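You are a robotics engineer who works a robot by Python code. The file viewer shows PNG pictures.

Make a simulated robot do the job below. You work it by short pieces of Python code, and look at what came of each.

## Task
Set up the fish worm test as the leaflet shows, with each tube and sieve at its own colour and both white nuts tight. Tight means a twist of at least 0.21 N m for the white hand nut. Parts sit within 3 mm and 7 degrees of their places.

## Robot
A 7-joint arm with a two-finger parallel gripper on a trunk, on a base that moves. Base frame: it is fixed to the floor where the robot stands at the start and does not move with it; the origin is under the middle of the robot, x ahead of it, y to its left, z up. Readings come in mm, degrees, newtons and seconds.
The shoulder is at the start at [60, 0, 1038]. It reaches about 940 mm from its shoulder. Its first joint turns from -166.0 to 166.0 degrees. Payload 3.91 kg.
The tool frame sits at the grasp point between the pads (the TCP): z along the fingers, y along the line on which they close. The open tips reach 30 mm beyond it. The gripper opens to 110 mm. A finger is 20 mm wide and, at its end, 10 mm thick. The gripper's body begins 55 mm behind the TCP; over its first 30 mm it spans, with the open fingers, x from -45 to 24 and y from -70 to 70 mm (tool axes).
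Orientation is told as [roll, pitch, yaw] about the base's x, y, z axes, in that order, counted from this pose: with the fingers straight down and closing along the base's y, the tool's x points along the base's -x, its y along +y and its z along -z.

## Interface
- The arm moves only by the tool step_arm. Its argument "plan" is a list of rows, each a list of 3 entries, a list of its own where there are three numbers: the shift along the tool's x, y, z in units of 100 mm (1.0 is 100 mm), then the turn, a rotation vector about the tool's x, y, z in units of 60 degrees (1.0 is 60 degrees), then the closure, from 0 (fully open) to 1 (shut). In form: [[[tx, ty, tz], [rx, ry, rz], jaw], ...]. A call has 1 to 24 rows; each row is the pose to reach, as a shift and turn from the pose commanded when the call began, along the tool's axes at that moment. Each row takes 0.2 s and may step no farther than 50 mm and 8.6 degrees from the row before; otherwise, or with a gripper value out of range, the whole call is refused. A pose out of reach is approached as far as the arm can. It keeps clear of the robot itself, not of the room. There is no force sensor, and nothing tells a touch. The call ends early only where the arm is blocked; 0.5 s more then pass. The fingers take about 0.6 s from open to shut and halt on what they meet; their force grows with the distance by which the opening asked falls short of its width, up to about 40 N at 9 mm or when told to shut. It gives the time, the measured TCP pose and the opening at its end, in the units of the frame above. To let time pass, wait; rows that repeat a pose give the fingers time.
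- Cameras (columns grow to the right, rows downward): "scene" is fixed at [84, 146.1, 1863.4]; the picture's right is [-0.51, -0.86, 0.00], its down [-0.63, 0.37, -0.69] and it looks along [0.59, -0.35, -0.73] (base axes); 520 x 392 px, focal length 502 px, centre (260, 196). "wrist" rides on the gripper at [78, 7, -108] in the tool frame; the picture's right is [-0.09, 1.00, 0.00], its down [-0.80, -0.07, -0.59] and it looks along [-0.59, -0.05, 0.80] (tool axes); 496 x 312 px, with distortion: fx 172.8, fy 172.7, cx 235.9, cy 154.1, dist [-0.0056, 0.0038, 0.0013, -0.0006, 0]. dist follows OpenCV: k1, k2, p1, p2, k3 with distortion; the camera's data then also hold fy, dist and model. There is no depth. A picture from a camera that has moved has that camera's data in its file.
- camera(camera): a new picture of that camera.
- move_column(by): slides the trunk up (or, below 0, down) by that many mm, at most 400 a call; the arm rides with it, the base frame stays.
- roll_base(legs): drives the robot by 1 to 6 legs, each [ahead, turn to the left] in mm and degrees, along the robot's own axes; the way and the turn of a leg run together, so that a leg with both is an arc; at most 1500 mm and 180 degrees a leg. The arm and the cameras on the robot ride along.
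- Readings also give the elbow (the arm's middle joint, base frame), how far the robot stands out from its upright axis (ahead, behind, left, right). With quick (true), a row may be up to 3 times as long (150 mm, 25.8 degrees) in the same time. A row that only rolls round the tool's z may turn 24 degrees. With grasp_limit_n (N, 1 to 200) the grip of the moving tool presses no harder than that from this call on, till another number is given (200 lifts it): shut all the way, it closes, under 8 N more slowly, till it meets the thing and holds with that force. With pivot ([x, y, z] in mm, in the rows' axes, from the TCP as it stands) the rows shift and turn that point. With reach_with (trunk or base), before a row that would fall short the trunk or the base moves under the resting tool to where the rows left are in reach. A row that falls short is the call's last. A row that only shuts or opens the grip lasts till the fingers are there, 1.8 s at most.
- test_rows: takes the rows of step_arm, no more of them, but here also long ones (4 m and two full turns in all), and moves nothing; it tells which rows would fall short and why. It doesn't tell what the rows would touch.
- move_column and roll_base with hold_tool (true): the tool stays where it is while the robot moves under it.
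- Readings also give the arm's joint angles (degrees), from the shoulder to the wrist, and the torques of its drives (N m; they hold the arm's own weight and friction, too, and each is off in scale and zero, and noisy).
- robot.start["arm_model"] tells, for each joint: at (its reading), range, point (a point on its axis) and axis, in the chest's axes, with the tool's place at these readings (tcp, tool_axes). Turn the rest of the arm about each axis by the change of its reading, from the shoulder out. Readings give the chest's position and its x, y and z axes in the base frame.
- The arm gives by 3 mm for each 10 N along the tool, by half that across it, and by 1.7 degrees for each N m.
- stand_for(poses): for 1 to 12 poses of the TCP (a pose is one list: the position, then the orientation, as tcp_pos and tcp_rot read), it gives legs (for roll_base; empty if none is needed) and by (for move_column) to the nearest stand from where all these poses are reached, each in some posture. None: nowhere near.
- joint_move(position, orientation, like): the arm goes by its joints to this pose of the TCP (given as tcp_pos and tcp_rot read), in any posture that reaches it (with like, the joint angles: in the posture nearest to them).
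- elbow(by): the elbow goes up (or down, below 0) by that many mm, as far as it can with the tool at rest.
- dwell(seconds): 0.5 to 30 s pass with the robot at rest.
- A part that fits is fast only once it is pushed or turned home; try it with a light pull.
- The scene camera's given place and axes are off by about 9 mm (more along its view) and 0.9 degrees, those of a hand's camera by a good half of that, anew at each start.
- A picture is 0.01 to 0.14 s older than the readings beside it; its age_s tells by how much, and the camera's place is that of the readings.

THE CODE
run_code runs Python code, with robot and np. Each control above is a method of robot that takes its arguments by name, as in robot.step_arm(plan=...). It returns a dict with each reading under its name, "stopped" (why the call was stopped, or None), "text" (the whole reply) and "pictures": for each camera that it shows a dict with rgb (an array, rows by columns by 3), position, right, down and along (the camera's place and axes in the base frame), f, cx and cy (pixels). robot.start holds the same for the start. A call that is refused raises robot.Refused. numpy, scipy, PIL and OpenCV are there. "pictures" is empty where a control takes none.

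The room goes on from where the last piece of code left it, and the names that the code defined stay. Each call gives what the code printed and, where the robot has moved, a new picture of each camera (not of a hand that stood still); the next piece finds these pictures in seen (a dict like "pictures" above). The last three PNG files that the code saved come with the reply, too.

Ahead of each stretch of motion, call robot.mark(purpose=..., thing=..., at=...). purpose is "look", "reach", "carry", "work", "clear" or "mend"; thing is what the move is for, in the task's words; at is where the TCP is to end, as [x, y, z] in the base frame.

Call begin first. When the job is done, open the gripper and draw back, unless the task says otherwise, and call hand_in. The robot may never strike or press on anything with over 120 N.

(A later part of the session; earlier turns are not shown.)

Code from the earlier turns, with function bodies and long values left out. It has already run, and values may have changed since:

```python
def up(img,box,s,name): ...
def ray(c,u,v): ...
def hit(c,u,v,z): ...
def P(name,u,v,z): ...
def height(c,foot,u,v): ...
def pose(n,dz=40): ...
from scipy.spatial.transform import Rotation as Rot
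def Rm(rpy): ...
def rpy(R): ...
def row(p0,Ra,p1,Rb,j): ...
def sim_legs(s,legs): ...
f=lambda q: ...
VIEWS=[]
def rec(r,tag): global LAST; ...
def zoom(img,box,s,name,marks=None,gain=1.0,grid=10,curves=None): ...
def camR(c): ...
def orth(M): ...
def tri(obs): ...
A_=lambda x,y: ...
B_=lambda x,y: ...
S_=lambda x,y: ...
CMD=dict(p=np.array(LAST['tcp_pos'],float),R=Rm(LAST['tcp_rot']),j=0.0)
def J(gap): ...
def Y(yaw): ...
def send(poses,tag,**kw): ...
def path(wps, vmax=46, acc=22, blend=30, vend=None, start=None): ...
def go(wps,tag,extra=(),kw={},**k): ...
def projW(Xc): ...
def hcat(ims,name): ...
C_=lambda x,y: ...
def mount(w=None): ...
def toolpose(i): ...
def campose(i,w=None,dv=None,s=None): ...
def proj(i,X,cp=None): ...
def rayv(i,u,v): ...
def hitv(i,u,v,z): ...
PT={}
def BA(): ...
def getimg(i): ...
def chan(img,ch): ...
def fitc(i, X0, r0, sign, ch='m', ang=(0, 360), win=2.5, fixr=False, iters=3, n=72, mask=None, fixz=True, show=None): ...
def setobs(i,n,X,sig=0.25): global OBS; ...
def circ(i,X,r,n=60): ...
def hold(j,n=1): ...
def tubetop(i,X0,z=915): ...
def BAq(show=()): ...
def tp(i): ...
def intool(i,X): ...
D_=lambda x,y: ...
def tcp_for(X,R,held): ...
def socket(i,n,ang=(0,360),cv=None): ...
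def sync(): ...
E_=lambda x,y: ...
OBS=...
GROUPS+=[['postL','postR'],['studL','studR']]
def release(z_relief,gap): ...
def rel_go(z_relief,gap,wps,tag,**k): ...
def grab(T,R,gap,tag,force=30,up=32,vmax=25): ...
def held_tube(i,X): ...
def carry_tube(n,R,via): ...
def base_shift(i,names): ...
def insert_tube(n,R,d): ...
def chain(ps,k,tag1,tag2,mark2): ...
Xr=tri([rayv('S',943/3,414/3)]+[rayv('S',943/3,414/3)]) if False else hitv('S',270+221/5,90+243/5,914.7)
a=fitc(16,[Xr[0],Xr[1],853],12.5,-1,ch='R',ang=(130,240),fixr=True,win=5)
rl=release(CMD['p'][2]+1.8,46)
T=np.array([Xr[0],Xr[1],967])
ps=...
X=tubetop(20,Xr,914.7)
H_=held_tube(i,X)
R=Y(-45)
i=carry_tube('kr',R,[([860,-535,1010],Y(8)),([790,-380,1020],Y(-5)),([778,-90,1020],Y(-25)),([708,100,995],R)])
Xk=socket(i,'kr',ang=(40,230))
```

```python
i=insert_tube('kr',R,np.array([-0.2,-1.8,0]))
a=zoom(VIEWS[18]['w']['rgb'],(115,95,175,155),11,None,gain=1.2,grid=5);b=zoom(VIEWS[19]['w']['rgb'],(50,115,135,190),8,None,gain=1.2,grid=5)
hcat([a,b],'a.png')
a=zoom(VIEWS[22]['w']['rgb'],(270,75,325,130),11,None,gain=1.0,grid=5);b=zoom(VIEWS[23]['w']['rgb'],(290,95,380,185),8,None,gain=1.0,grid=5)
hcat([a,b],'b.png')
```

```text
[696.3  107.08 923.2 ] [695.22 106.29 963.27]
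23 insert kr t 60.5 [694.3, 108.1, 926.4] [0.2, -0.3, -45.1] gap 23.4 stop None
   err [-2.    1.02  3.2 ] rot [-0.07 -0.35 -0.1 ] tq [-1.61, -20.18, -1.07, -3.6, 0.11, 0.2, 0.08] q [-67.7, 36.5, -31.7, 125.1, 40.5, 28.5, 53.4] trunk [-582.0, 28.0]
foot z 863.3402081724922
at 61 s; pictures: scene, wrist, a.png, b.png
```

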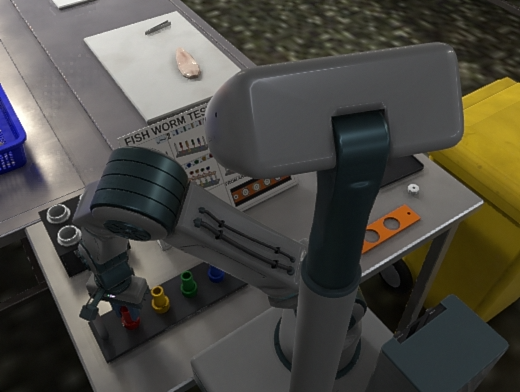

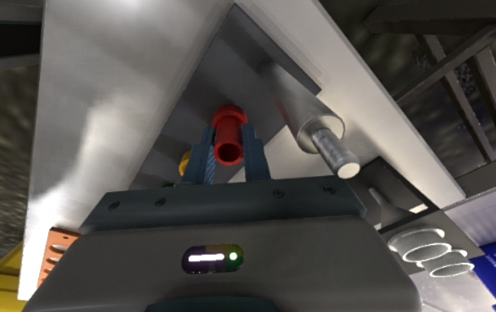

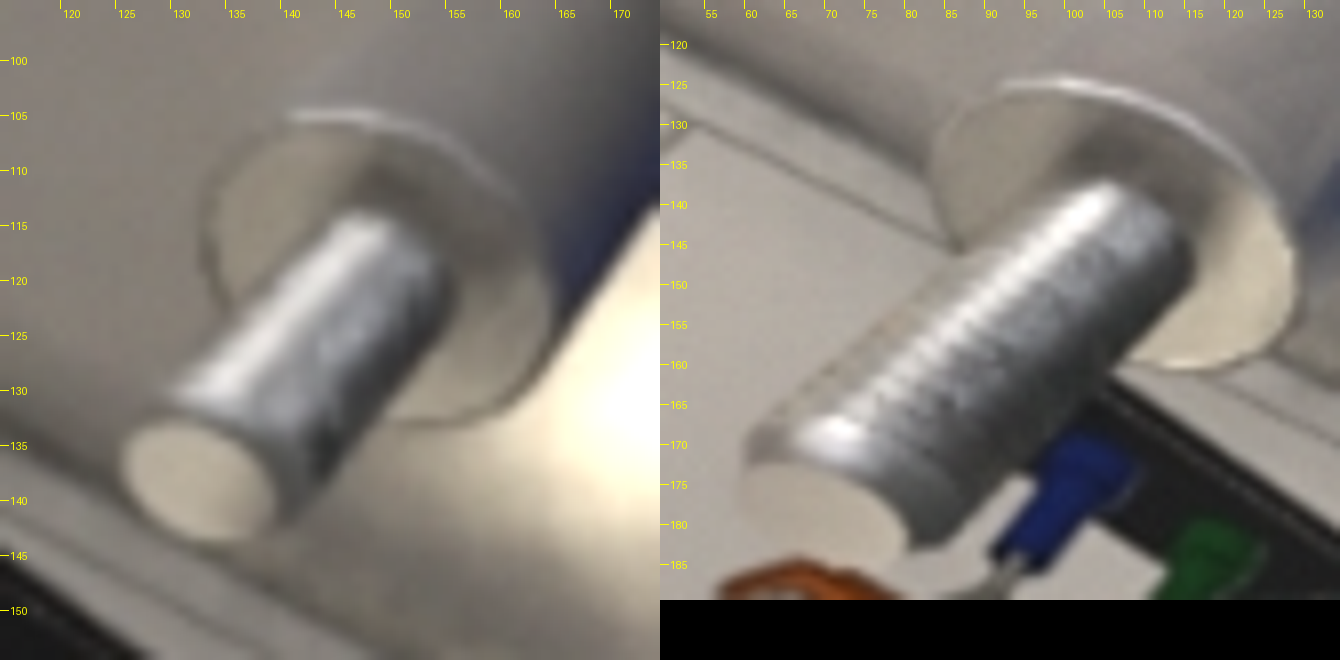

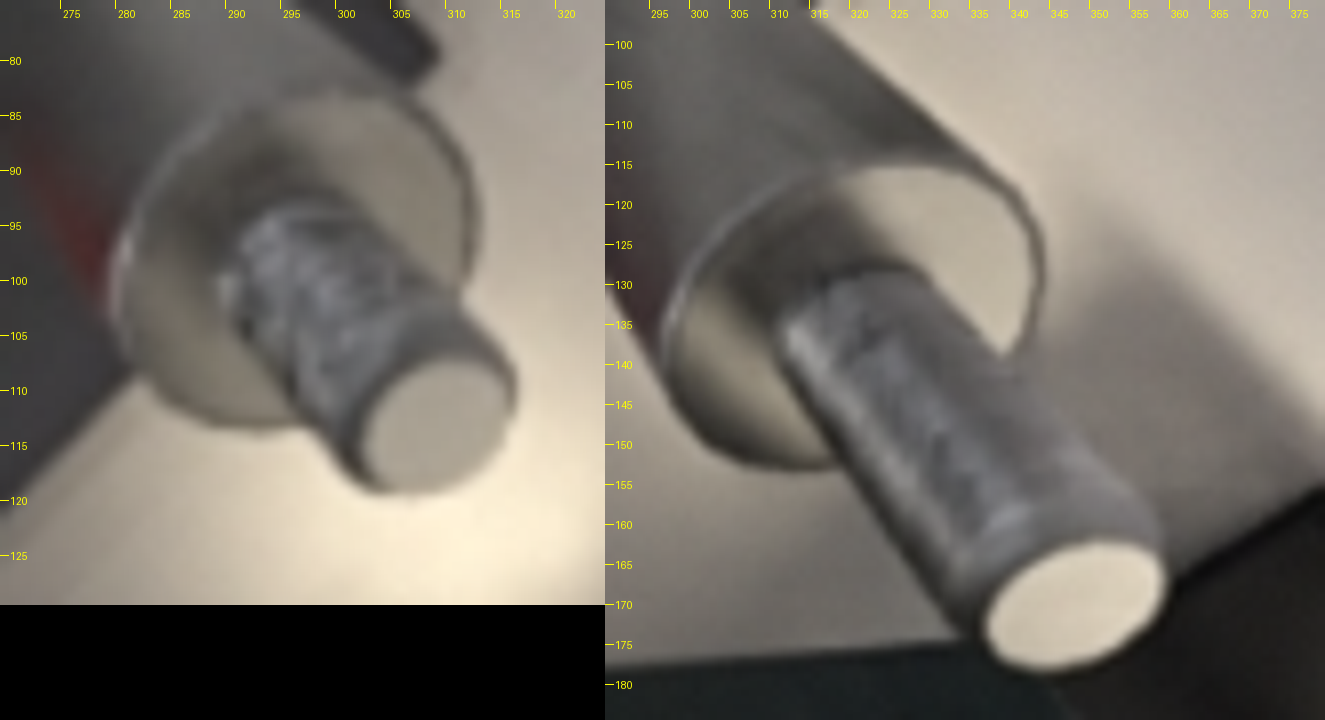

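```python
OBS+=[(18,'studR',133.1,138.8,.35),(18,'postR',149.2,119.5,.5),(19,'studR',70.75,179.1,.8),(19,'postR',106.6,143,.8),
(22,'studL',309.7,113.8,.35),(22,'postL',296.9,98.5,.5),(23,'studL',348.75,170.9,.35),(23,'postL',321,134.5,.8)]
OBS=[o for o in OBS if not(o[0]=='S' and o[1] in('studL','studR','postL','postR','bc2')) and not(o[0]==1 and o[1] in('bc3','bc2','postR'))]
for k,n in ((18,'nut1'),(19,'nut1'),(11,'nut2'),(12,'nut2'),(13,'nut2')):
    a=fitc(k,PT[n],4.2,+1,win=3.5,ch='l',n=36,iters=4);print(k,n,a,PT[n]);setobs(k,n,a[0],.3)
setobs(18,'kb',socket(18,'kb',ang=(135,325)),.4);setobs(22,'kr',socket(22,'kr',ang=(40,230)),.4)
for k in (14,15):
    for n in('kb','kr'): setobs(k,n,socket(k,n))
for k in (12,16,17):
    setobs(k,'sg',fitc(k,PT['sg'],15.4,+1,win=3)[0],.3)
for k in (16,20):
    a=fitc(k,PT['sr'],15.4,+1,win=3);print(a);setobs(k,'sr',a[0],.4)
for k in (12,16): setobs(k,'tb',tubetop(k,PT['tb'],914.7))
for k in (11,12): setobs(k,'tg',tubetop(k,PT['tg'],914.7))
GROUPS=[g for g in GROUPS]
BA()
```

```text
18 nut1 (array([ 746.27, -230.36,  864.76]), 4.07, 36, 0.06) [ 745.75 -231.53  864.76]
19 nut1 (array([ 746.25, -231.07,  864.76]), 4.14, 36, 0.05) [ 745.75 -231.53  864.76]
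fit failed
11 nut2 (array([ 675.39, -704.49,  864.76]), 4.2, 0, 9) [ 675.39 -704.49  864.76]
12 nut2 (array([ 675.4 , -704.79,  864.76]), 4.07, 36, 0.06) [ 675.39 -704.49  864.76]
13 nut2 (array([ 675.2 , -705.07,  864.76]), 4.2, 36, 0.05) [ 675.39 -704.49  864.76]
kb (array([ 705.58, -106.91,  879.65]), 14.15, 37, 0.05) (array([ 705.07, -106.63,  879.65]), 18.6, 38, 0.09)
kr (array([697.03, 106.87, 879.63]), 13.32, 38, 0.07) (array([696.89, 106.03, 879.63]), 18.95, 38, 0.09)
kb (array([ 706.23, -108.26,  879.65]), 13.9, 72, 0.1) (array([ 705.95, -108.22,  879.65]), 18.76, 72, 0.08)
kr (array([697.26, 108.05, 879.63]), 14.0, 72, 0.1) (array([697.04, 108.06, 879.63]), 18.71, 72, 0.07)
kb (array([ 705.  , -108.26,  879.65]), 14.06, 72, 0.09) (array([ 704.79, -108.1 ,  879.65]), 18.68, 72, 0.09)
kr (array([696.32, 107.87, 879.63]), 14.06, 72, 0.1) (array([696.18, 107.95, 879.63]), 18.72, 72, 0.07)
(array([ 891.68, -761.08,  878.92]), 15.38, 72, 0.1)
(array([ 892.35, -761.55,  878.92]), 15.43, 51, 0.06)
(array([ 828.12, -558.68,  914.7 ]), 8.68, 72, 0.07) (array([ 828.02, -558.65,  914.7 ]), 12.76, 51, 0.08)
(array([ 828.48, -558.61,  914.7 ]), 9.01, 72, 0.07) (array([ 828.45, -558.57,  914.7 ]), 12.62, 72, 0.06)
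(array([ 756.89, -645.28,  914.7 ]), 9.16, 72, 0.06) (array([ 756.97, -645.21,  914.7 ]), 12.57, 72, 0.07)
(array([ 756.17, -645.61,  914.7 ]), 9.0, 72, 0.07) (array([ 756.26, -645.65,  914.7 ]), 12.61, 72, 0.07)
w [ 2.    5.24 -2.08 -0.09  0.26  0.65] [0.38 0.26 0.57 0.08 0.06 0.05] 
s [-4.29  1.18 -1.66 -0.52  0.24  0.69] rms 0.4645681073611788
1 [ 0.18  0.06  0.02 -0.   -0.03  0.01]
2 [ 0.04  0.27  0.08  0.04 -0.   -0.  ]
3 [-0.21 -0.87 -0.04 -0.04 -0.01 -0.  ]
4 [-0.05 -0.49  0.14 -0.01 -0.   -0.  ]
5 [-0.21 -0.29 -0.32 -0.01  0.01 -0.01]
6 [ 0.38 -0.32  0.26 -0.01  0.   -0.  ]
7 [-0.28  0.04 -0.07 -0.01  0.01  0.  ]
8 [ 0.27 -0.06 -0.14  0.    0.01 -0.01]
9 [ 0.09 -0.22  0.14 -0.02 -0.    0.02]
10 [-0.2  -0.44  0.29 -0.01  0.01  0.  ]
11 [-0.17 -0.01 -0.11 -0.   -0.    0.01]
12 [-0.04  0.38  0.32  0.01 -0.    0.  ]
13 [ 0.06  0.36 -0.14  0.01 -0.01 -0.01]
14 [-0.2   0.05 -0.12  0.01  0.01 -0.01]
15 [ 0.58  0.12  0.13  0.   -0.01 -0.  ]
16 [ 0.31  0.74  0.18  0.01 -0.   -0.01]
17 [-0.18 -0.12 -0.05 -0.    0.   -0.01]
18 [-0.05 -0.36 -0.08 -0.01 -0.01 -0.  ]
19 [ 0.02  0.37  0.14 -0.01  0.01 -0.  ]
20 [ 0.08  0.31 -0.31  0.04 -0.01  0.  ]
22 [-0.13  0.51 -0.13 -0.   -0.01  0.01]
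23 [-0.13 -0.1  -0.16 -0.   -0.    0.  ]
bc1 [745.34 190.57 862.54] [0.94 1.2  1.38]
bc3 [ 653.82 -190.46  862.56] [0.63 0.96 1.39]
f1 [934.09 152.21 953.37] [1.66 1.29 1.25]
f2 [1015.93  153.14  953.29] [1.95 1.39 1.25]
f3 [1018.74   72.34  953.31] [1.88 1.24 1.25]
f4 [935.43  69.16 953.34] [1.64 1.17 1.25]
h1 [ 605.07 -357.57  855.18] [0.74 0.68 1.21]
h2 [ 608.33 -429.53  855.18] [0.76 0.7  1.21]
h3 [ 611.61 -501.52  855.17] [0.49 0.45 1.2 ]
h4 [ 614.8  -573.23  855.18] [0.51 0.51 1.21]
kb [ 704.96 -107.76  880.66] [0.35 0.33 0.63]
kg [702.27 -35.98 880.67] [0.36 0.29 0.65]
kr [696.58 107.55 880.7 ] [0.35 0.35 0.63]
ky [699.58  35.82 880.71] [0.41 0.36 0.65]
nut1 [ 746.12 -231.07  864.77] [0.45 0.4  0.77]
nut2 [ 674.98 -704.59  864.79] [0.41 0.4  0.8 ]
pc3 [ 588.91 -651.73  855.17] [0.71 0.87 1.21]
pc4 [ 648.16 -650.22  855.18] [0.81 0.93 1.21]
plL [ 602.8  -295.64  855.19] [0.98 0.94 1.21]
plR [ 617.37 -635.46  855.19] [0.58 0.68 1.21]
postL [693.5  169.49 979.27] [0.41 0.42 0.63]
postR [ 706.8  -169.98  979.24] [0.48 0.42 0.66]
sg [ 831.07 -631.55  878.02] [0.58 0.37 0.9 ]
sr [ 892.03 -761.49  878.07] [0.67 0.67 0.88]
studL [693.78 169.18 999.42] [0.4 0.4 0.6]
studR [ 707.02 -169.47  999.28] [0.44 0.4  0.61]
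tb [ 829.35 -557.65  913.97] [0.61 0.31 0.87]
tg [ 756.69 -645.32  913.88] [0.46 0.32 0.87]
ty [ 767.78 -587.75  913.93] [0.54 0.36 0.89]
finger [-0.22 -0.29  1.32  0.85 -0.11 -0.36 -0.28 -0.06  0.21  0.14  0.11  0.39]
[]
at 61 s; pictures: none, as the robot has not moved
```

```python
OBS=[o for o in OBS if not(o[0]==11 and o[1]=='nut2')]
PC=np.mean([PT[n] for n in('h1','h2','h3','h4')],0)
robot.mark(purpose='clear',thing='red tube',at=[696,107,1010])
rl=release(CMD['p'][2]+2.5,46)
R=Y(-87.5);T=np.array([PC[0],PC[1],935])
ps=rl+path([([696,107,1030],),([725,-10,1052],Y(-55),J(50)),([722,-210,1052],Y(-70),J(78)),([625,-455,1000],R,J(78)),(T,R,J(78))],start=rl[-1],blend=35)
print(len(ps))
t=robot.test_rows(plan=[row(CMD['p'],CMD['R'],*q) for q in ps]);print(t['text'])
robot.mark(purpose='reach',thing='orange plate',at=[float(PC[0]),float(PC[1]),881])
if 'every row' in t['text']: r=send(ps,'hover plate')
i=len(VIEWS)-1
zoom(VIEWS[i]['w']['rgb'],(130,0,330,190),6,'a.png',gain=1.0,curves=[circ(i,PT[n],22) for n in('h1','h2','h3','h4')])
```

```text
21
every row is in reach
24 hover plate t 65.4 [608.7, -463.5, 931.7] [0.1, 0.1, -87.6] gap 77.4 stop None
   err [-1.25  1.96 -3.3 ] rot [ 0.1 -0.1 -0.1] tq [-0.4, -21.51, -2.43, -3.45, -0.03, -0.04, 0.0] q [23.4, 34.1, -40.8, 134.7, 51.8, 28.0, -15.9] trunk [-582.0, 28.0]
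at 65 s; pictures: scene, wrist, a.png
```

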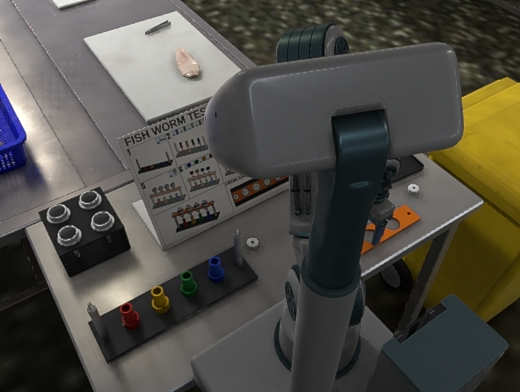

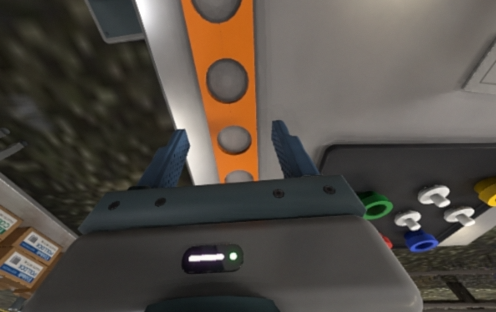

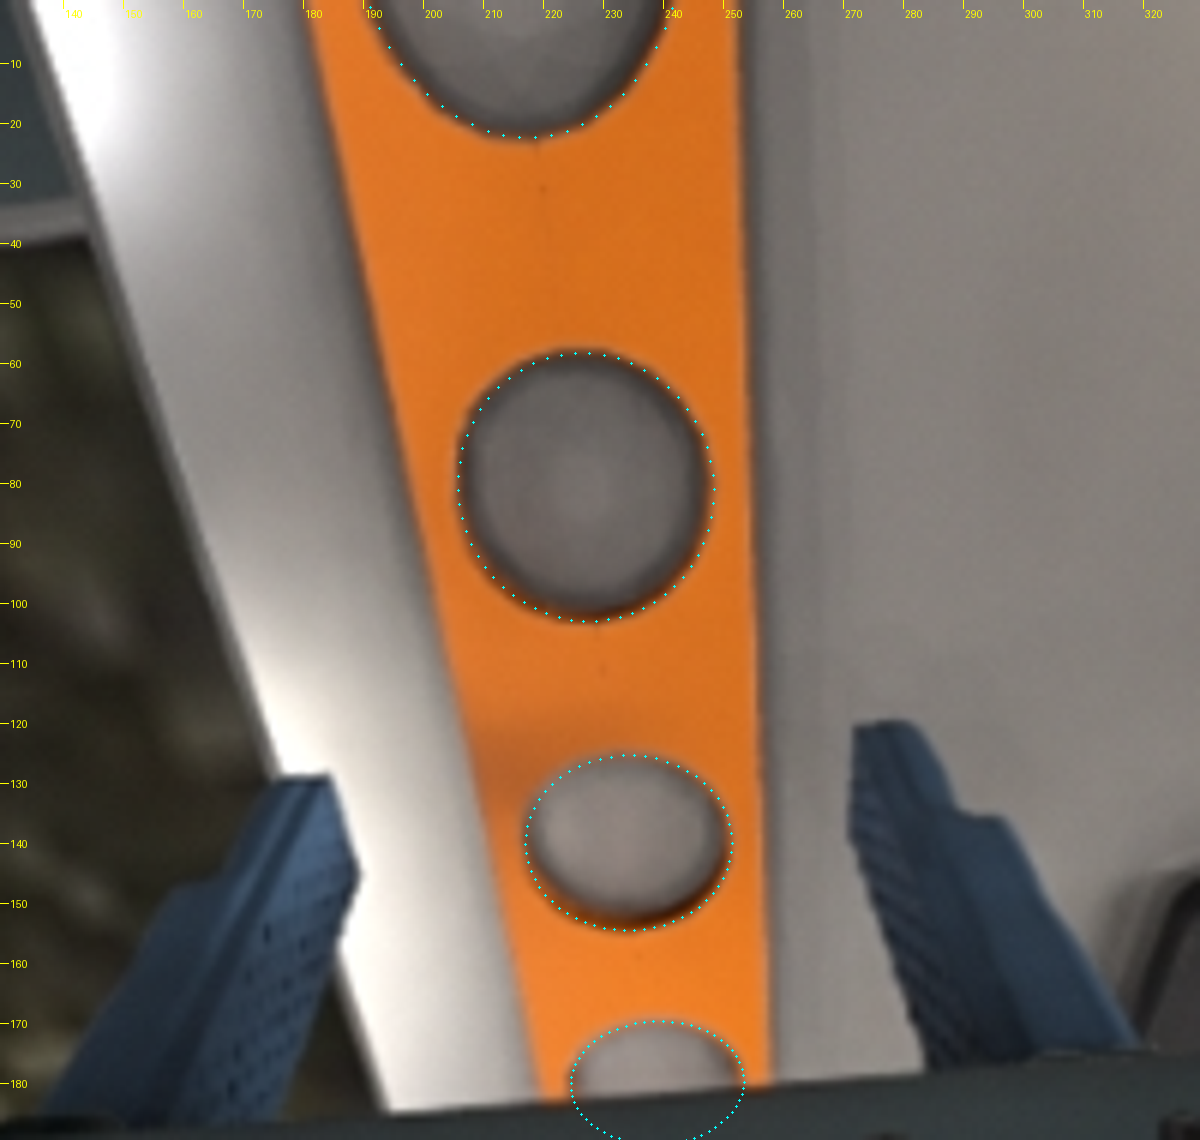

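```python
cv=[]
for n,ang in (('h1',(200,345)),('h2',(0,360)),('h3',(0,360)),('h4',(0,180))):
    a=fitc(24,PT[n],22.2,-1*-1,ch='o',ang=ang,show=cv,fixr=n in('h1','h4'));print(n,a,PT[n]);setobs(24,n,a[0],.25 if n in('h2','h3') else .5)
a=fitc(24,PT['sg'],15.4,+1,win=3,ang=(-60,150));print(a,PT['sg'])
BAq(('h1','h2','h3','h4','plL','plR','kb','kr','studL','studR','tg','nut1'))
for z in (848,849,850,851): print(z,fitc(24,[*PT['h3'][:2],z],22.2,-1,ch='b',ang=(235,310),fixr=True,win=1.5)[0][:2]-PT['h3'][:2])
zoom(VIEWS[24]['w']['rgb'],(205,115,265,165),18,'a.png',gain=1.3,curves=[circ(24,[*PT['h3'][:2],z],22.2) for z in (849.5,PT['h3'][2])])
```

```text
h1 (array([ 604.52, -357.59,  855.18]), 22.2, 28, 0.09) [ 605.07 -357.57  855.18]
h2 (array([ 607.84, -428.97,  855.18]), 22.08, 72, 0.11) [ 608.33 -429.53  855.18]
h3 (array([ 611.03, -500.89,  855.17]), 22.1, 72, 0.12) [ 611.61 -501.52  855.17]
h4 (array([ 614.19, -572.89,  855.18]), 22.2, 36, 0.07) [ 614.8  -573.23  855.18]
(array([ 829.41, -630.22,  878.02]), 15.25, 42, 0.12) [ 831.07 -631.55  878.02]
w [ 1.99  5.34 -2.16 -0.07  0.25  0.66] [0.35 0.26 0.52 0.08 0.06 0.05] 
s [-4.93  1.54 -2.27 -0.48  0.24  0.71] rms 0.4600242536061392
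24 [ 0.25 -0.13  0.08 -0.   -0.01  0.  ]
h1 [ 604.91 -357.58  854.91] [0.44 0.45 0.85]
h2 [ 608.18 -429.19  854.91] [0.39 0.38 0.85]
h3 [ 611.43 -501.33  854.88] [0.35 0.39 0.83]
h4 [ 614.65 -573.2   854.92] [0.41 0.48 0.85]
kb [ 704.88 -107.68  880.71] [0.32 0.31 0.62]
kr [696.55 107.65 880.74] [0.32 0.33 0.62]
nut1 [ 746.04 -231.03  864.77] [0.4  0.38 0.72]
plL [ 602.75 -295.47  854.92] [0.93 0.91 0.85]
plR [ 617.23 -635.47  854.92] [0.52 0.63 0.86]
studL [693.8  169.26 999.49] [0.39 0.39 0.57]
studR [ 706.95 -169.38  999.35] [0.42 0.38 0.58]
tg [ 756.56 -645.21  914.  ] [0.41 0.32 0.84]
finger [-0.28 -0.26  1.27  0.87 -0.23 -0.35 -0.38 -0.06  0.14  0.16  0.01  0.4 ]
[]
848 [ 0.33 -0.46]
849 [-0.2  -0.07]
850 [-0.57  0.36]
851 [-0.75  0.79]
at 65 s; pictures: a.png
```

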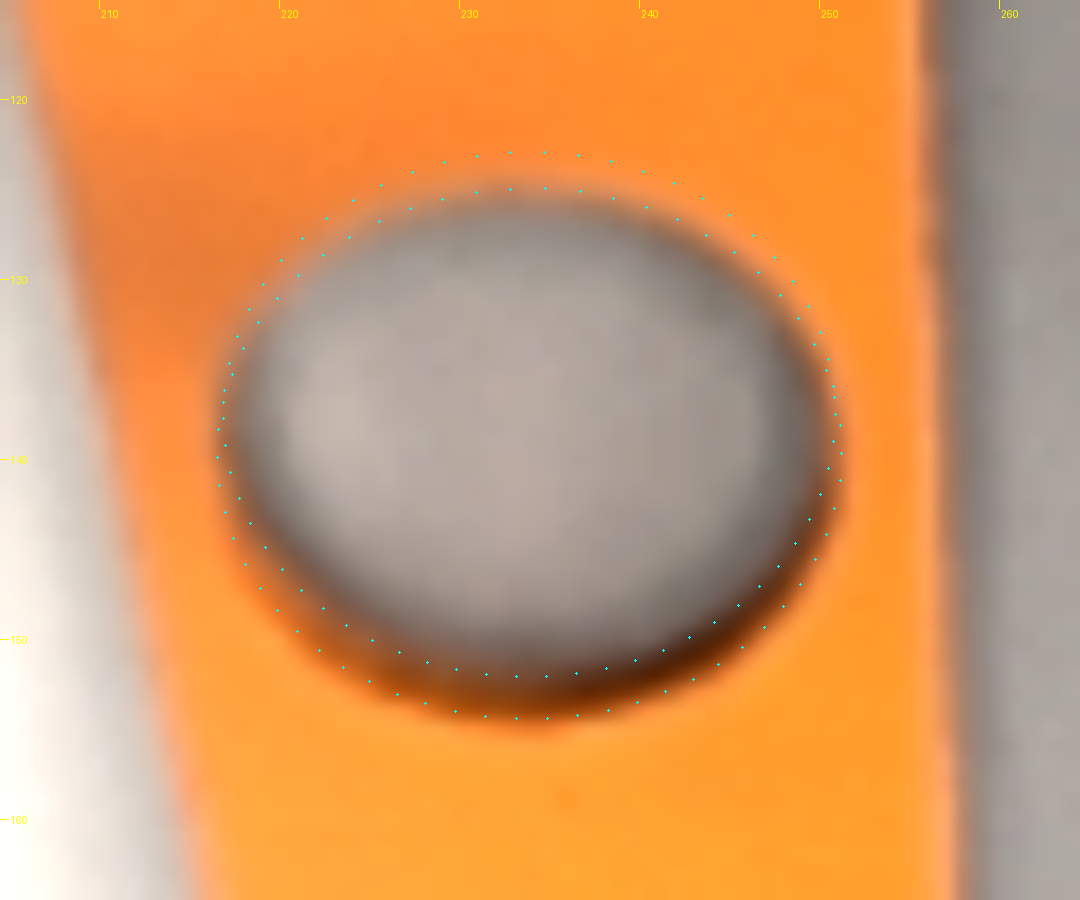

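```python
PC=np.mean([PT[n] for n in('h1','h2','h3','h4')],0)
dirp=PT['h1']-PT['h4'];yp=np.degrees(np.arctan2(dirp[1],dirp[0]))-180;print(PC,yp)
sync();R=Y(yp);T=np.array([PC[0],PC[1],880.8])
r=go([(T+[0,0,20],R,J(72)),(T,R,J(72))],'down plate',vmax=18,acc=10,vend=3,blend=8)
i=len(VIEWS)-1;print(tp(i)[0])
for n in ('h2','h3'): print(fitc(i,PT[n],22.1,1,ch='o'),PT[n])
```

```text
[ 609.8  -465.33  854.91] -87.41305541933431
25 down plate t 67.1 [607.1, -464.8, 881.9] [0.0, 0.2, -87.6] gap 71.9 stop None
   err [-2.7   0.53  1.1 ] rot [ 0.2   0.01 -0.19] tq [-0.51, -22.51, -1.86, -2.74, -0.01, -0.01, -0.04] q [32.8, 40.0, -29.6, 133.9, 62.5, 21.1, -25.9] trunk [-582.0, 28.0]
[ 607.16 -464.65  882.29]
(array([ 606.87, -430.73,  854.91]), 22.59, 72, 0.11) [ 608.18 -429.19  854.91]
(array([ 610.24, -503.13,  854.88]), 22.34, 63, 0.13) [ 611.43 -501.33  854.88]
at 67 s; pictures: scene, wrist
```

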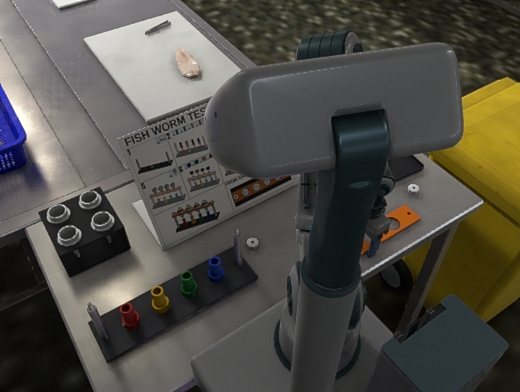

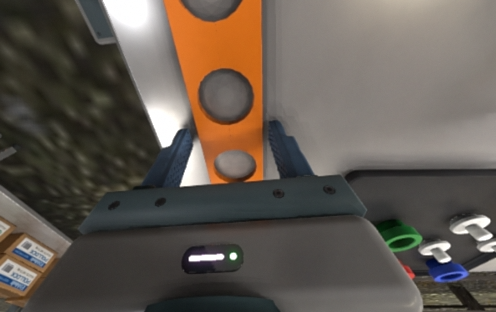

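```python
T=CMD['p']+[1.2,0,-0.9]
r=send([(T,R,J(72)),(T,R,J(72)),(T,R,1.0)],'grip plate',grasp_limit_n=40)
i=len(VIEWS)-1;print(tp(i)[0])
def plate_in_hand(i,z,X0=None,cv=None):
    p_,Rt=tp(i);out=[]
    for s,ang in ((108,(200,335)),(36,(0,360)),(-36,(0,360))):
        X=p_+Rt@np.array([s+(X0 or 0),0,0]);X[2]=z
        a=fitc(i,X,22.2,1,ch='o',ang=ang,win=4,show=cv,fixr=s==108,mask=lambda u,v:v<186-(u-150)*0.065-2.5);print(a,intool(i,a[0]));out.append(intool(i,a[0]))
    return np.array(out)
cv=[];o=plate_in_hand(i,855.3,cv=cv);print(np.linalg.norm(np.diff(o,axis=0),axis=1))
zoom(VIEWS[i]['w']['rgb'],(140,0,320,190),6,'a.png',gain=1.0,curves=cv)
```

```text
26 grip plate t 68.5 [609.6, -465.4, 880.8] [0.0, 0.2, -87.5] gap 57.1 stop None
   err [-1.4  -0.07  0.9 ] rot [ 0.2   0.01 -0.09] tq [-0.77, -23.13, -2.02, -2.39, 0.04, -0.12, -0.06] q [32.8, 40.2, -29.4, 133.7, 62.6, 21.0, -25.8] trunk [-582.0, 28.0]
[ 609.83 -465.53  880.24]
(array([ 604.94, -359.39,  855.3 ]), 22.2, 20, 0.07) [106.14  -0.23  25.39]
(array([ 608.16, -431.16,  855.3 ]), 22.45, 72, 0.1) [34.3  -0.14 25.08]
(array([ 611.45, -503.08,  855.3 ]), 22.36, 52, 0.15) [-37.69   0.02  24.78]
[71.84 72.  ]
at 69 s; pictures: scene, wrist, a.png
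```

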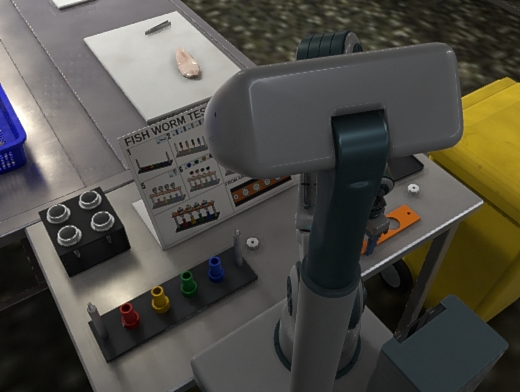

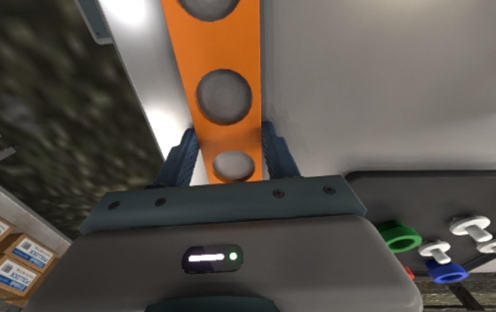

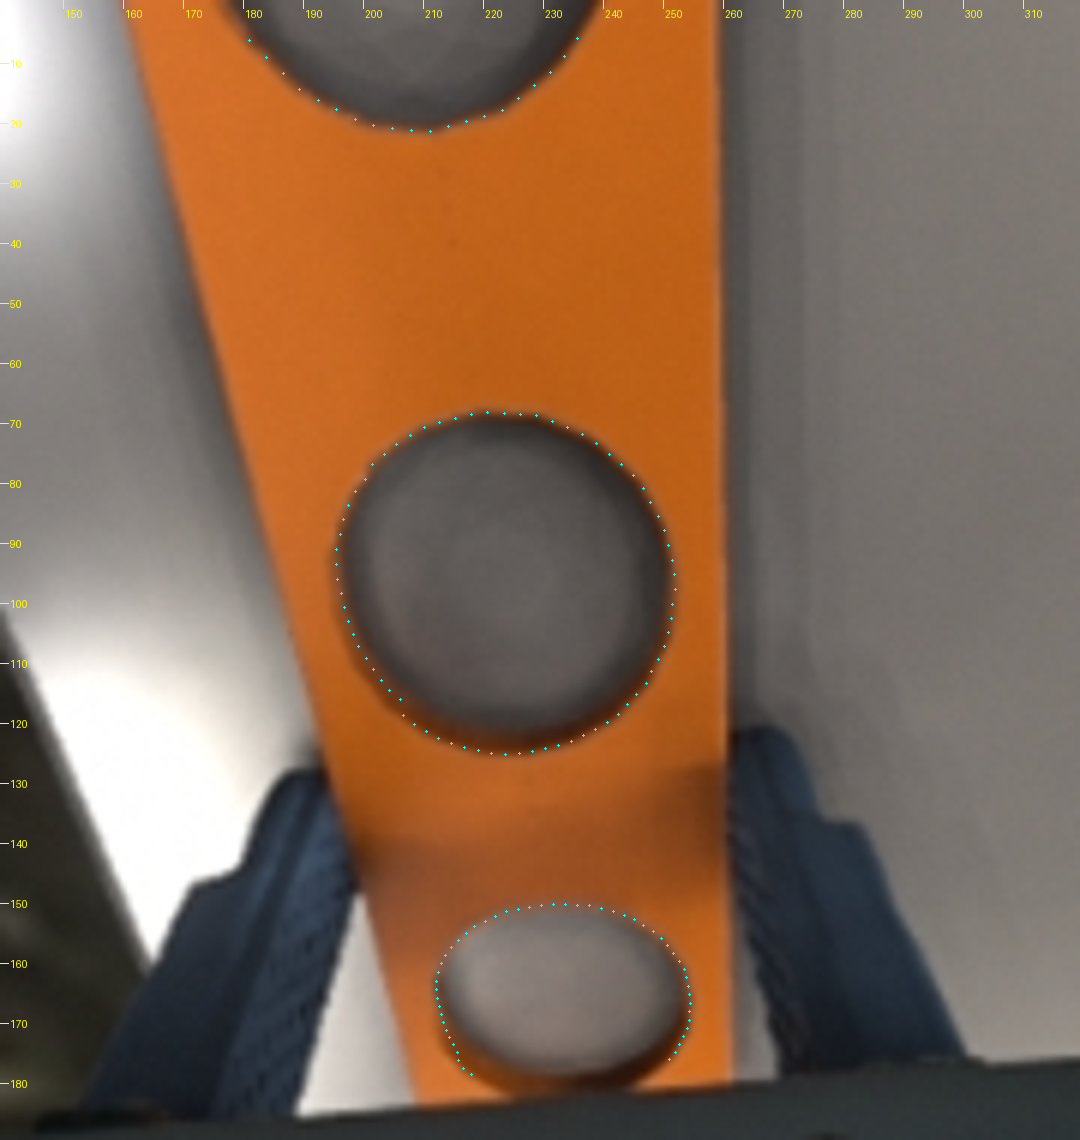

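```python
HP=np.array([-1.7,-0.1,30.0])  # plate underside centre in tool frame
BC=0.5*(PT['studL']+PT['studR'])*0.5+0.5*np.mean([PT[n] for n in('kr','ky','kg','kb')],0);BC[2]=999.4
db=PT['studL']-PT['studR'];yb=np.degrees(np.arctan2(db[1],db[0]))-180;print(BC,yb)
sync();p_=CMD['p'].copy()
R=Y(yb+0.1)@Rot.from_rotvec([0,0,0]).as_matrix()
T=tcp_for(BC+[0,0,9],R,HP)
ps=path([(p_+[0,0,140],),([690,-385,1058],R),([725,-170,1060],R),(T+[2,-12,14],R),(T,R)],blend=35,vmax=44,acc=14,vend=5)
print(len(ps));t=robot.test_rows(plan=[row(CMD['p'],CMD['R'],*q) for q in ps]);print(t['text'])
robot.mark(purpose='carry',thing='orange plate',at=[float(T[0]),float(T[1]),1009])
if 'every row' in t['text']: r=send(ps,'hover posts')
i=len(VIEWS)-1
zoom(VIEWS[i]['w']['rgb'],(140,0,320,190),6,'a.png',gain=1.2,curves=[circ(i,PT[n],18.7) for n in('kr','ky','kg','kb')]+[circ(i,[*PT[n][:2],924],12.5) for n in('kr','ky','kg','kb')])
zoom(VIEWS[i]['s']['rgb'],(70,200,270,340),6,'b.png',gain=1.3)
```

```text
[700.58  -0.03 999.4 ] -87.77699080134333
19
every row is in reach
27 hover posts t 72.6 [699.2, 2.0, 1036.6] [0.0, -0.1, -87.7] gap 57.1 stop None
   err [-1.41  0.33 -1.8 ] rot [-0.1  -0.   -0.02] tq [-0.75, -14.67, -3.05, -5.73, -0.06, -0.07, 0.01] q [-87.1, 24.0, -68.6, 133.5, 33.9, 42.6, 85.3] trunk [-582.0, 28.0]
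Traceback (most recent call last):
  File "code45", line 14, in <module>
    zoom(VIEWS[i]['s']['rgb'],(70,200,270,340),6,'b.png',gain=1.3)
         ~~~~~~~~~~~~~^^^^^^^
TypeError: 'NoneType' object is not subscriptable
at 73 s; pictures: scene, wrist, a.png
```

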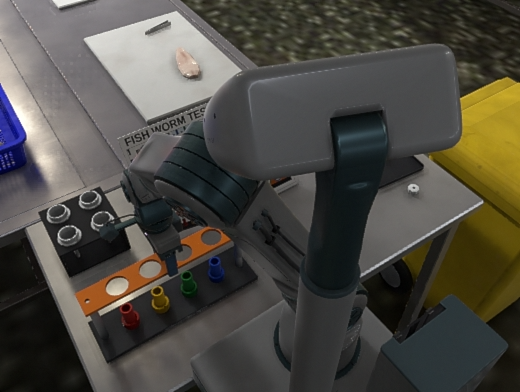

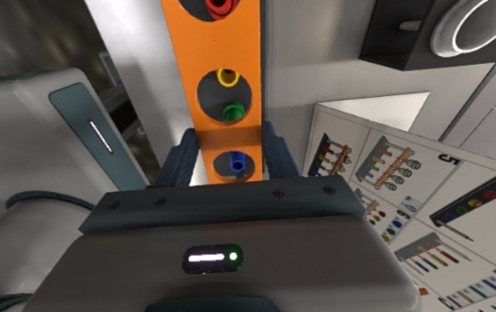

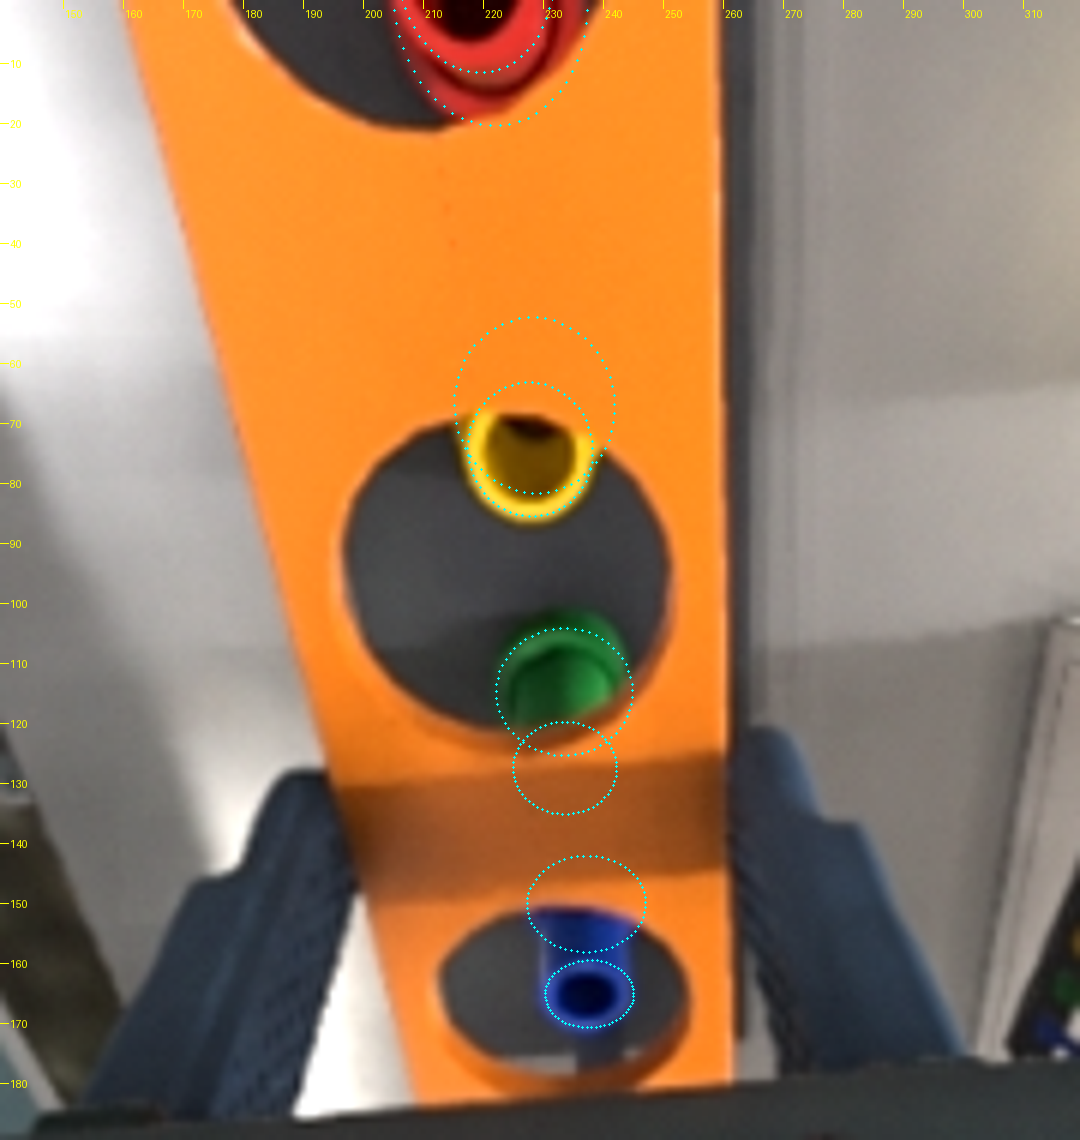

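```python
i=27;cv=[]
zt=924.0
res={}
for n,ang,ch in (('ky',(170,365),'r'),('kb',(0,360),'b'),('kr',(205,340),'r')):
    a=fitc(i,[*PT[n][:2],zt],9.2,+1,ang=ang,show=cv,fixr=n!='kb',ch=ch);b=fitc(i,a[0],12.7,-1,ang=ang,show=cv,fixr=n!='kb',win=1.5,ch=ch)
    res[n]=(a[0]+b[0])/2-[*PT[n][:2],zt];print(n,a,b,res[n])
a=fitc(i,PT['kg'],18.7,-1,ang=(0,180),ch='g',fixr=True,show=cv,win=2);print('kg',a,a[0]-PT['kg'])
a=fitc(i,PT['kg'],13.7,+1,ang=(10,170),ch='g',fixr=True,show=cv,win=2);print('kg',a,a[0]-PT['kg'])
a=fitc(i,PT['kr'],18.7,-1,ang=(225,275),ch='r',fixr=True,show=cv,win=2);print('kr',a,a[0]-PT['kr'])
p_,Rt=tp(i);print(p_,rpy(Rt))
o=plate_in_hand(i,p_[2]-25.0,X0=-1.7);print(np.linalg.norm(np.diff(o,axis=0),axis=1))
zoom(VIEWS[i]['w']['rgb'],(190,0,270,185),6,'a.png',gain=1.2,curves=cv)
sc=robot.camera(camera='scene')['pictures']['scene']['rgb']
holes=[p_+Rt@(HP+[s,0,-5]) for s in (169.5,-169.5)]
print(holes,PT['studL'],PT['studR'])
zoom(sc,(70,200,270,340),6,'b.png',gain=1.3,marks=[proj('S',h)[0]-.5 for h in holes])
for k in (10,14,15):
    print(k,tubetop(k,PT['ky'],zt)-PT['ky'])
print(tubetop(19,PT['kb'],zt)-PT['kb'],tubetop(23,PT['kr'],zt)-PT['kr'])
```

```text
ky (array([699.32,  35.5 , 924.  ]), 9.2, 39, 0.07) (array([699.24,  35.23, 924.  ]), 12.7, 39, 0.08) [-0.25 -0.55  0.  ]
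kb (array([ 704.04, -107.64,  924.  ]), 8.31, 72, 0.11) (array([ 703.76, -107.92,  924.  ]), 13.06, 71, 0.08) [-0.99 -0.1   0.  ]
kr (array([695.  , 108.36, 924.  ]), 9.2, 20, 0.03) (array([695.47, 107.98, 924.  ]), 12.7, 26, 0.15) [-1.32  0.52  0.  ]
kg (array([701.33, -36.05, 880.72]), 18.7, 36, 0.11) [-0.88 -0.15  0.  ]
kg (array([702.38, -35.3 , 880.72]), 13.7, 30, 0.18) [0.17 0.6  0.  ]
kr (array([694.93, 108.33, 880.74]), 18.7, 6, 0.09) [-1.63  0.68  0.  ]
[ 699.78    2.37 1036.56] [ -0.    -0.08 -87.62]
(array([ 695.5 ,  108.35, 1011.56]), 22.2, 20, 0.06) [106.11   0.13  24.85]
(array([ 698.56,   38.47, 1011.56]), 21.11, 72, 0.21) [36.16  0.28 24.95]
(array([ 701.4 ,  -35.74, 1011.56]), 22.28, 52, 0.14) [-38.11   0.04  25.05]
[69.95 74.27]
[array([ 692.71,  169.98, 1011.32]), array([ 706.79, -168.72, 1011.8 ])] [693.8  169.26 999.49] [ 706.95 -169.38  999.35]
(array([699.82,  35.98, 924.  ]), 9.17, 72, 0.05) (array([699.96,  36.01, 924.  ]), 12.66, 72, 0.06)
10 [ 0.36  0.08 43.25]
(array([700.42,  35.99, 924.  ]), 9.18, 72, 0.06) (array([700.38,  36.05, 924.  ]), 12.69, 72, 0.07)
14 [ 0.87  0.11 43.25]
(array([700.38,  35.92, 924.  ]), 9.25, 72, 0.07) (array([700.45,  35.92, 924.  ]), 12.65, 72, 0.07)
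15 [ 0.89  0.01 43.25]
(array([ 705.05, -105.75,  924.  ]), 9.15, 72, 0.05) (array([ 704.99, -105.85,  924.  ]), 12.66, 50, 0.17)
(array([695.78, 107.54, 924.  ]), 9.26, 72, 0.11) (array([695.97, 107.49, 924.  ]), 12.7, 63, 0.08)
[ 0.13  1.88 43.29] [-0.68 -0.14 43.26]
at 73 s; pictures: a.png, b.png
```

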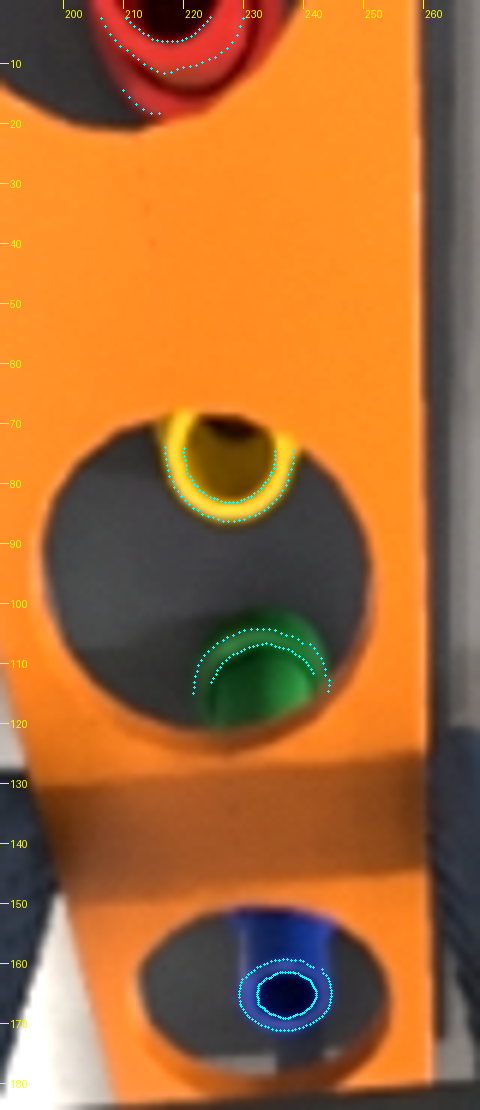

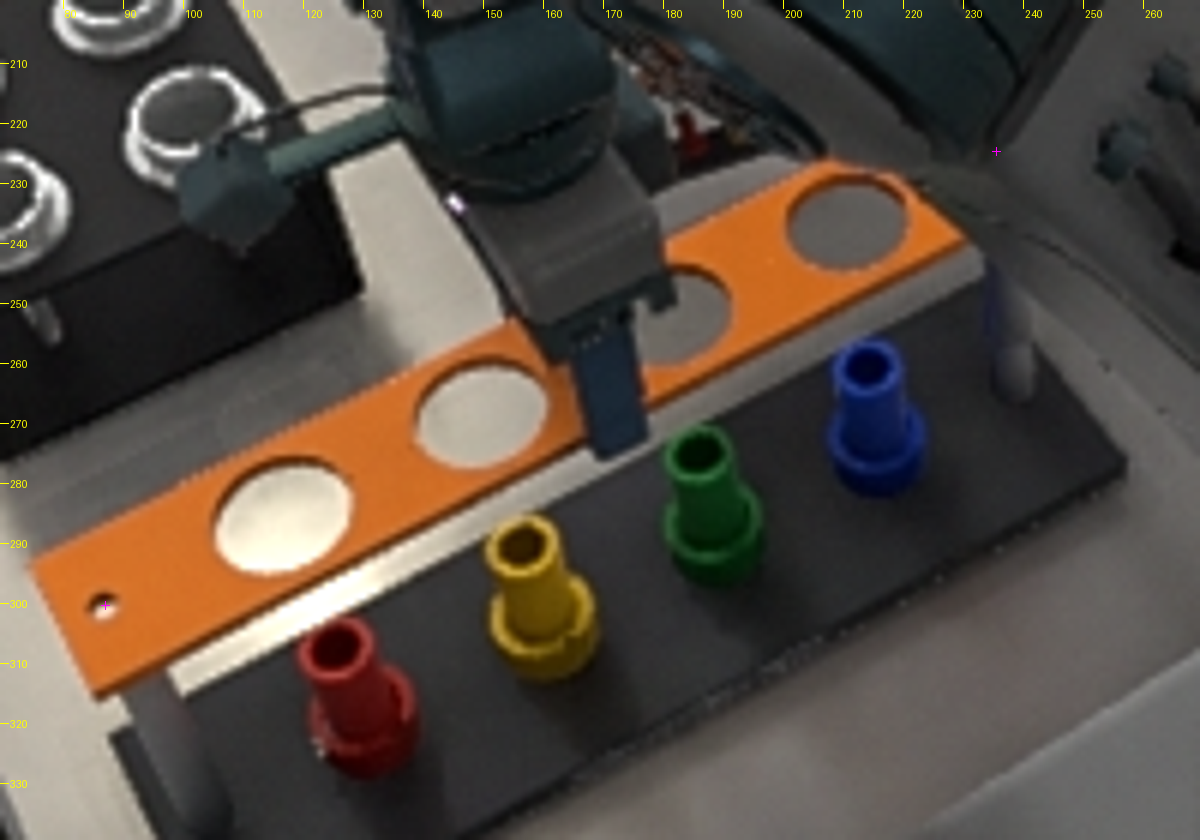

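```python
sync();p_=CMD['p'].copy();Rt=CMD['R'].copy()
R=Rot.from_euler('z',-0.08,degrees=True).as_matrix()@Rt
T=p_+[-0.3,-0.75,0]
r=send([(T+[0,0,-2],R,1),(T+[0,0,-4.5],R,1),(T+[0,0,-7],R,1),(T+[0,0,-9],R,1),(T+[0,0,-11],R,1),(T+[0,0,-12.5],R,1)],'engage plate')
i=len(VIEWS)-1
sc=robot.camera(camera='scene')['pictures']['scene']['rgb']
zoom(sc,(70,200,270,340),6,'b.png',gain=1.3)
d=VIEWS[i]['w']['rgb'].astype(int)-VIEWS[27]['w']['rgb']
zoom((128+d).clip(0,255).astype(np.uint8),(140,0,320,190),5,'a.png')
```

```text
28 engage plate t 74.1 [700.2, 2.1, 1025.7] [0.1, 0.1, -88.0] gap 57.1 stop None
   err [0.72 0.48 1.64] rot [ 0.18 -0.1  -0.3 ] tq [-1.34, -14.67, -2.13, -5.45, -0.12, 0.23, -0.06] q [-85.0, 25.0, -66.2, 134.4, 36.2, 40.8, 83.7] trunk [-582.0, 28.0]
at 74 s; pictures: scene, wrist, b.png, a.png
```

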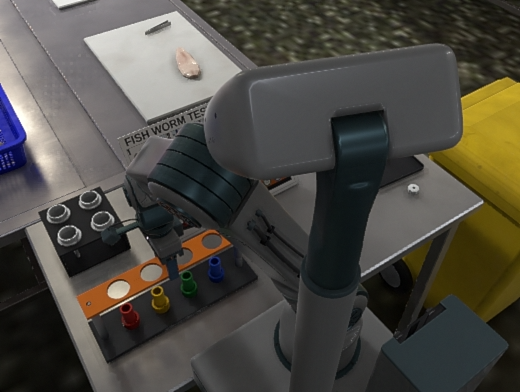

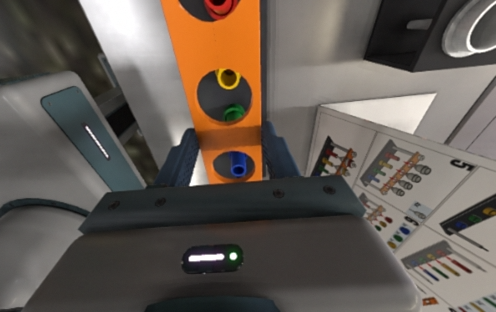

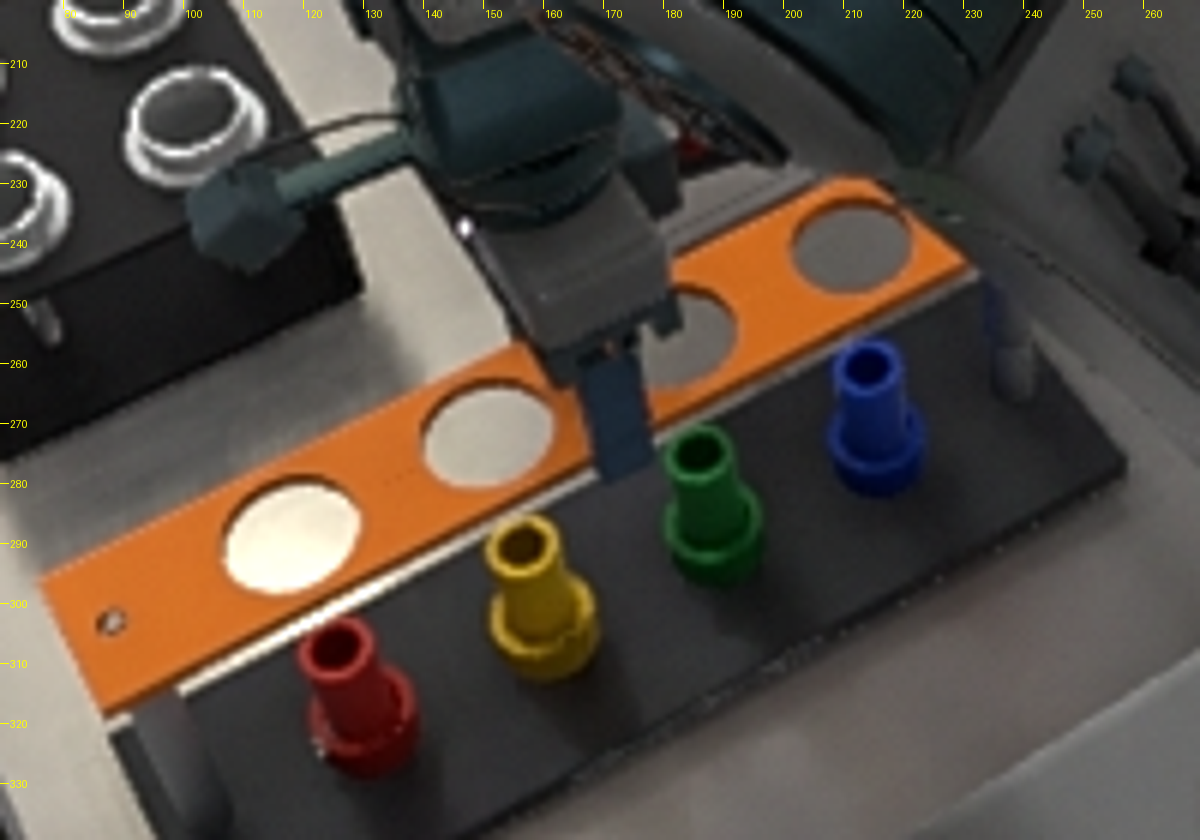

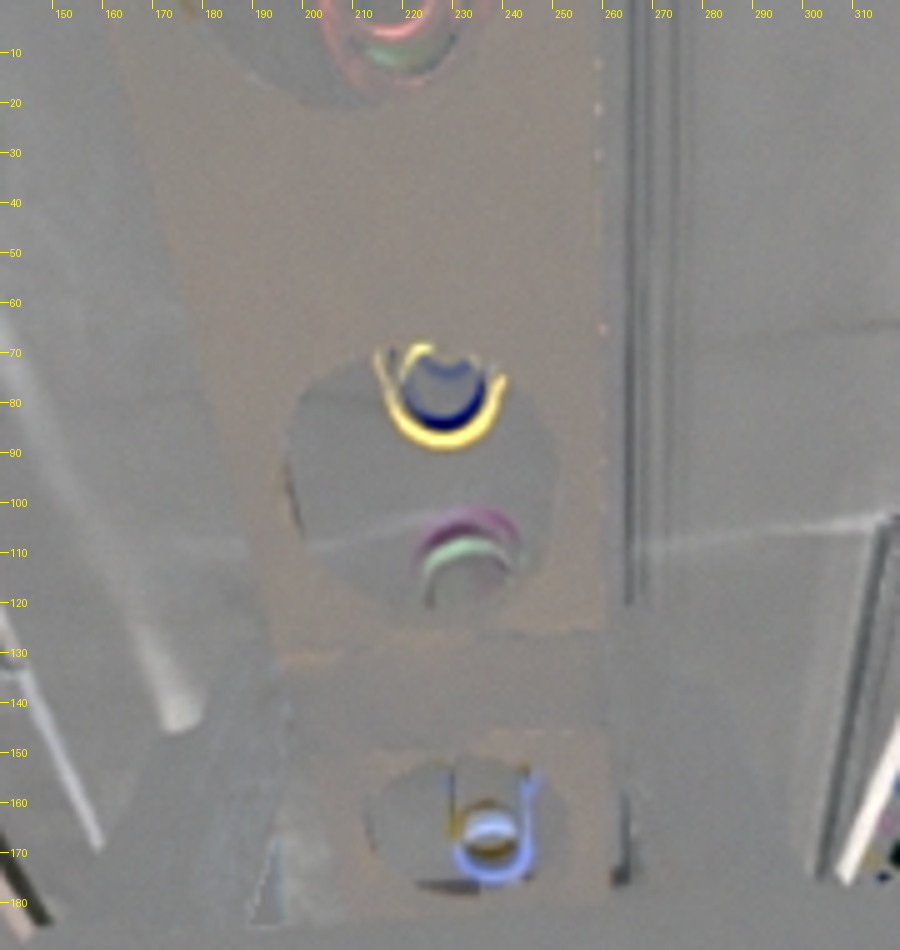

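```python
T=CMD['p'].copy()
r=send([(np.array([T[0],T[1],z]),R,1) for z in (1021,1017,1013,1010,1008,1006.8)],'seat plate')
i=len(VIEWS)-1;print(tp(i)[0])
sc=robot.camera(camera='scene')['pictures']['scene']['rgb']
zoom(sc,(70,200,270,340),6,'b.png',gain=1.3)
d=VIEWS[i]['w']['rgb'].astype(int)-VIEWS[27]['w']['rgb']
zoom((128+d).clip(0,255).astype(np.uint8),(140,0,320,190),5,'a.png')
```

```text
29 seat plate t 75.6 [699.7, 2.6, 1011.3] [0.0, 0.0, -87.6] gap 57.1 stop None
   err [0.22 0.98 4.5 ] rot [ 0.08 -0.    0.1 ] tq [-0.51, -12.22, -1.9, -2.69, -0.23, 0.03, -0.12] q [-81.6, 26.5, -62.7, 134.8, 39.0, 39.1, 81.0] trunk [-582.0, 28.0]
[ 699.85    1.83 1011.88]
at 76 s; pictures: scene, wrist, b.png, a.png
```

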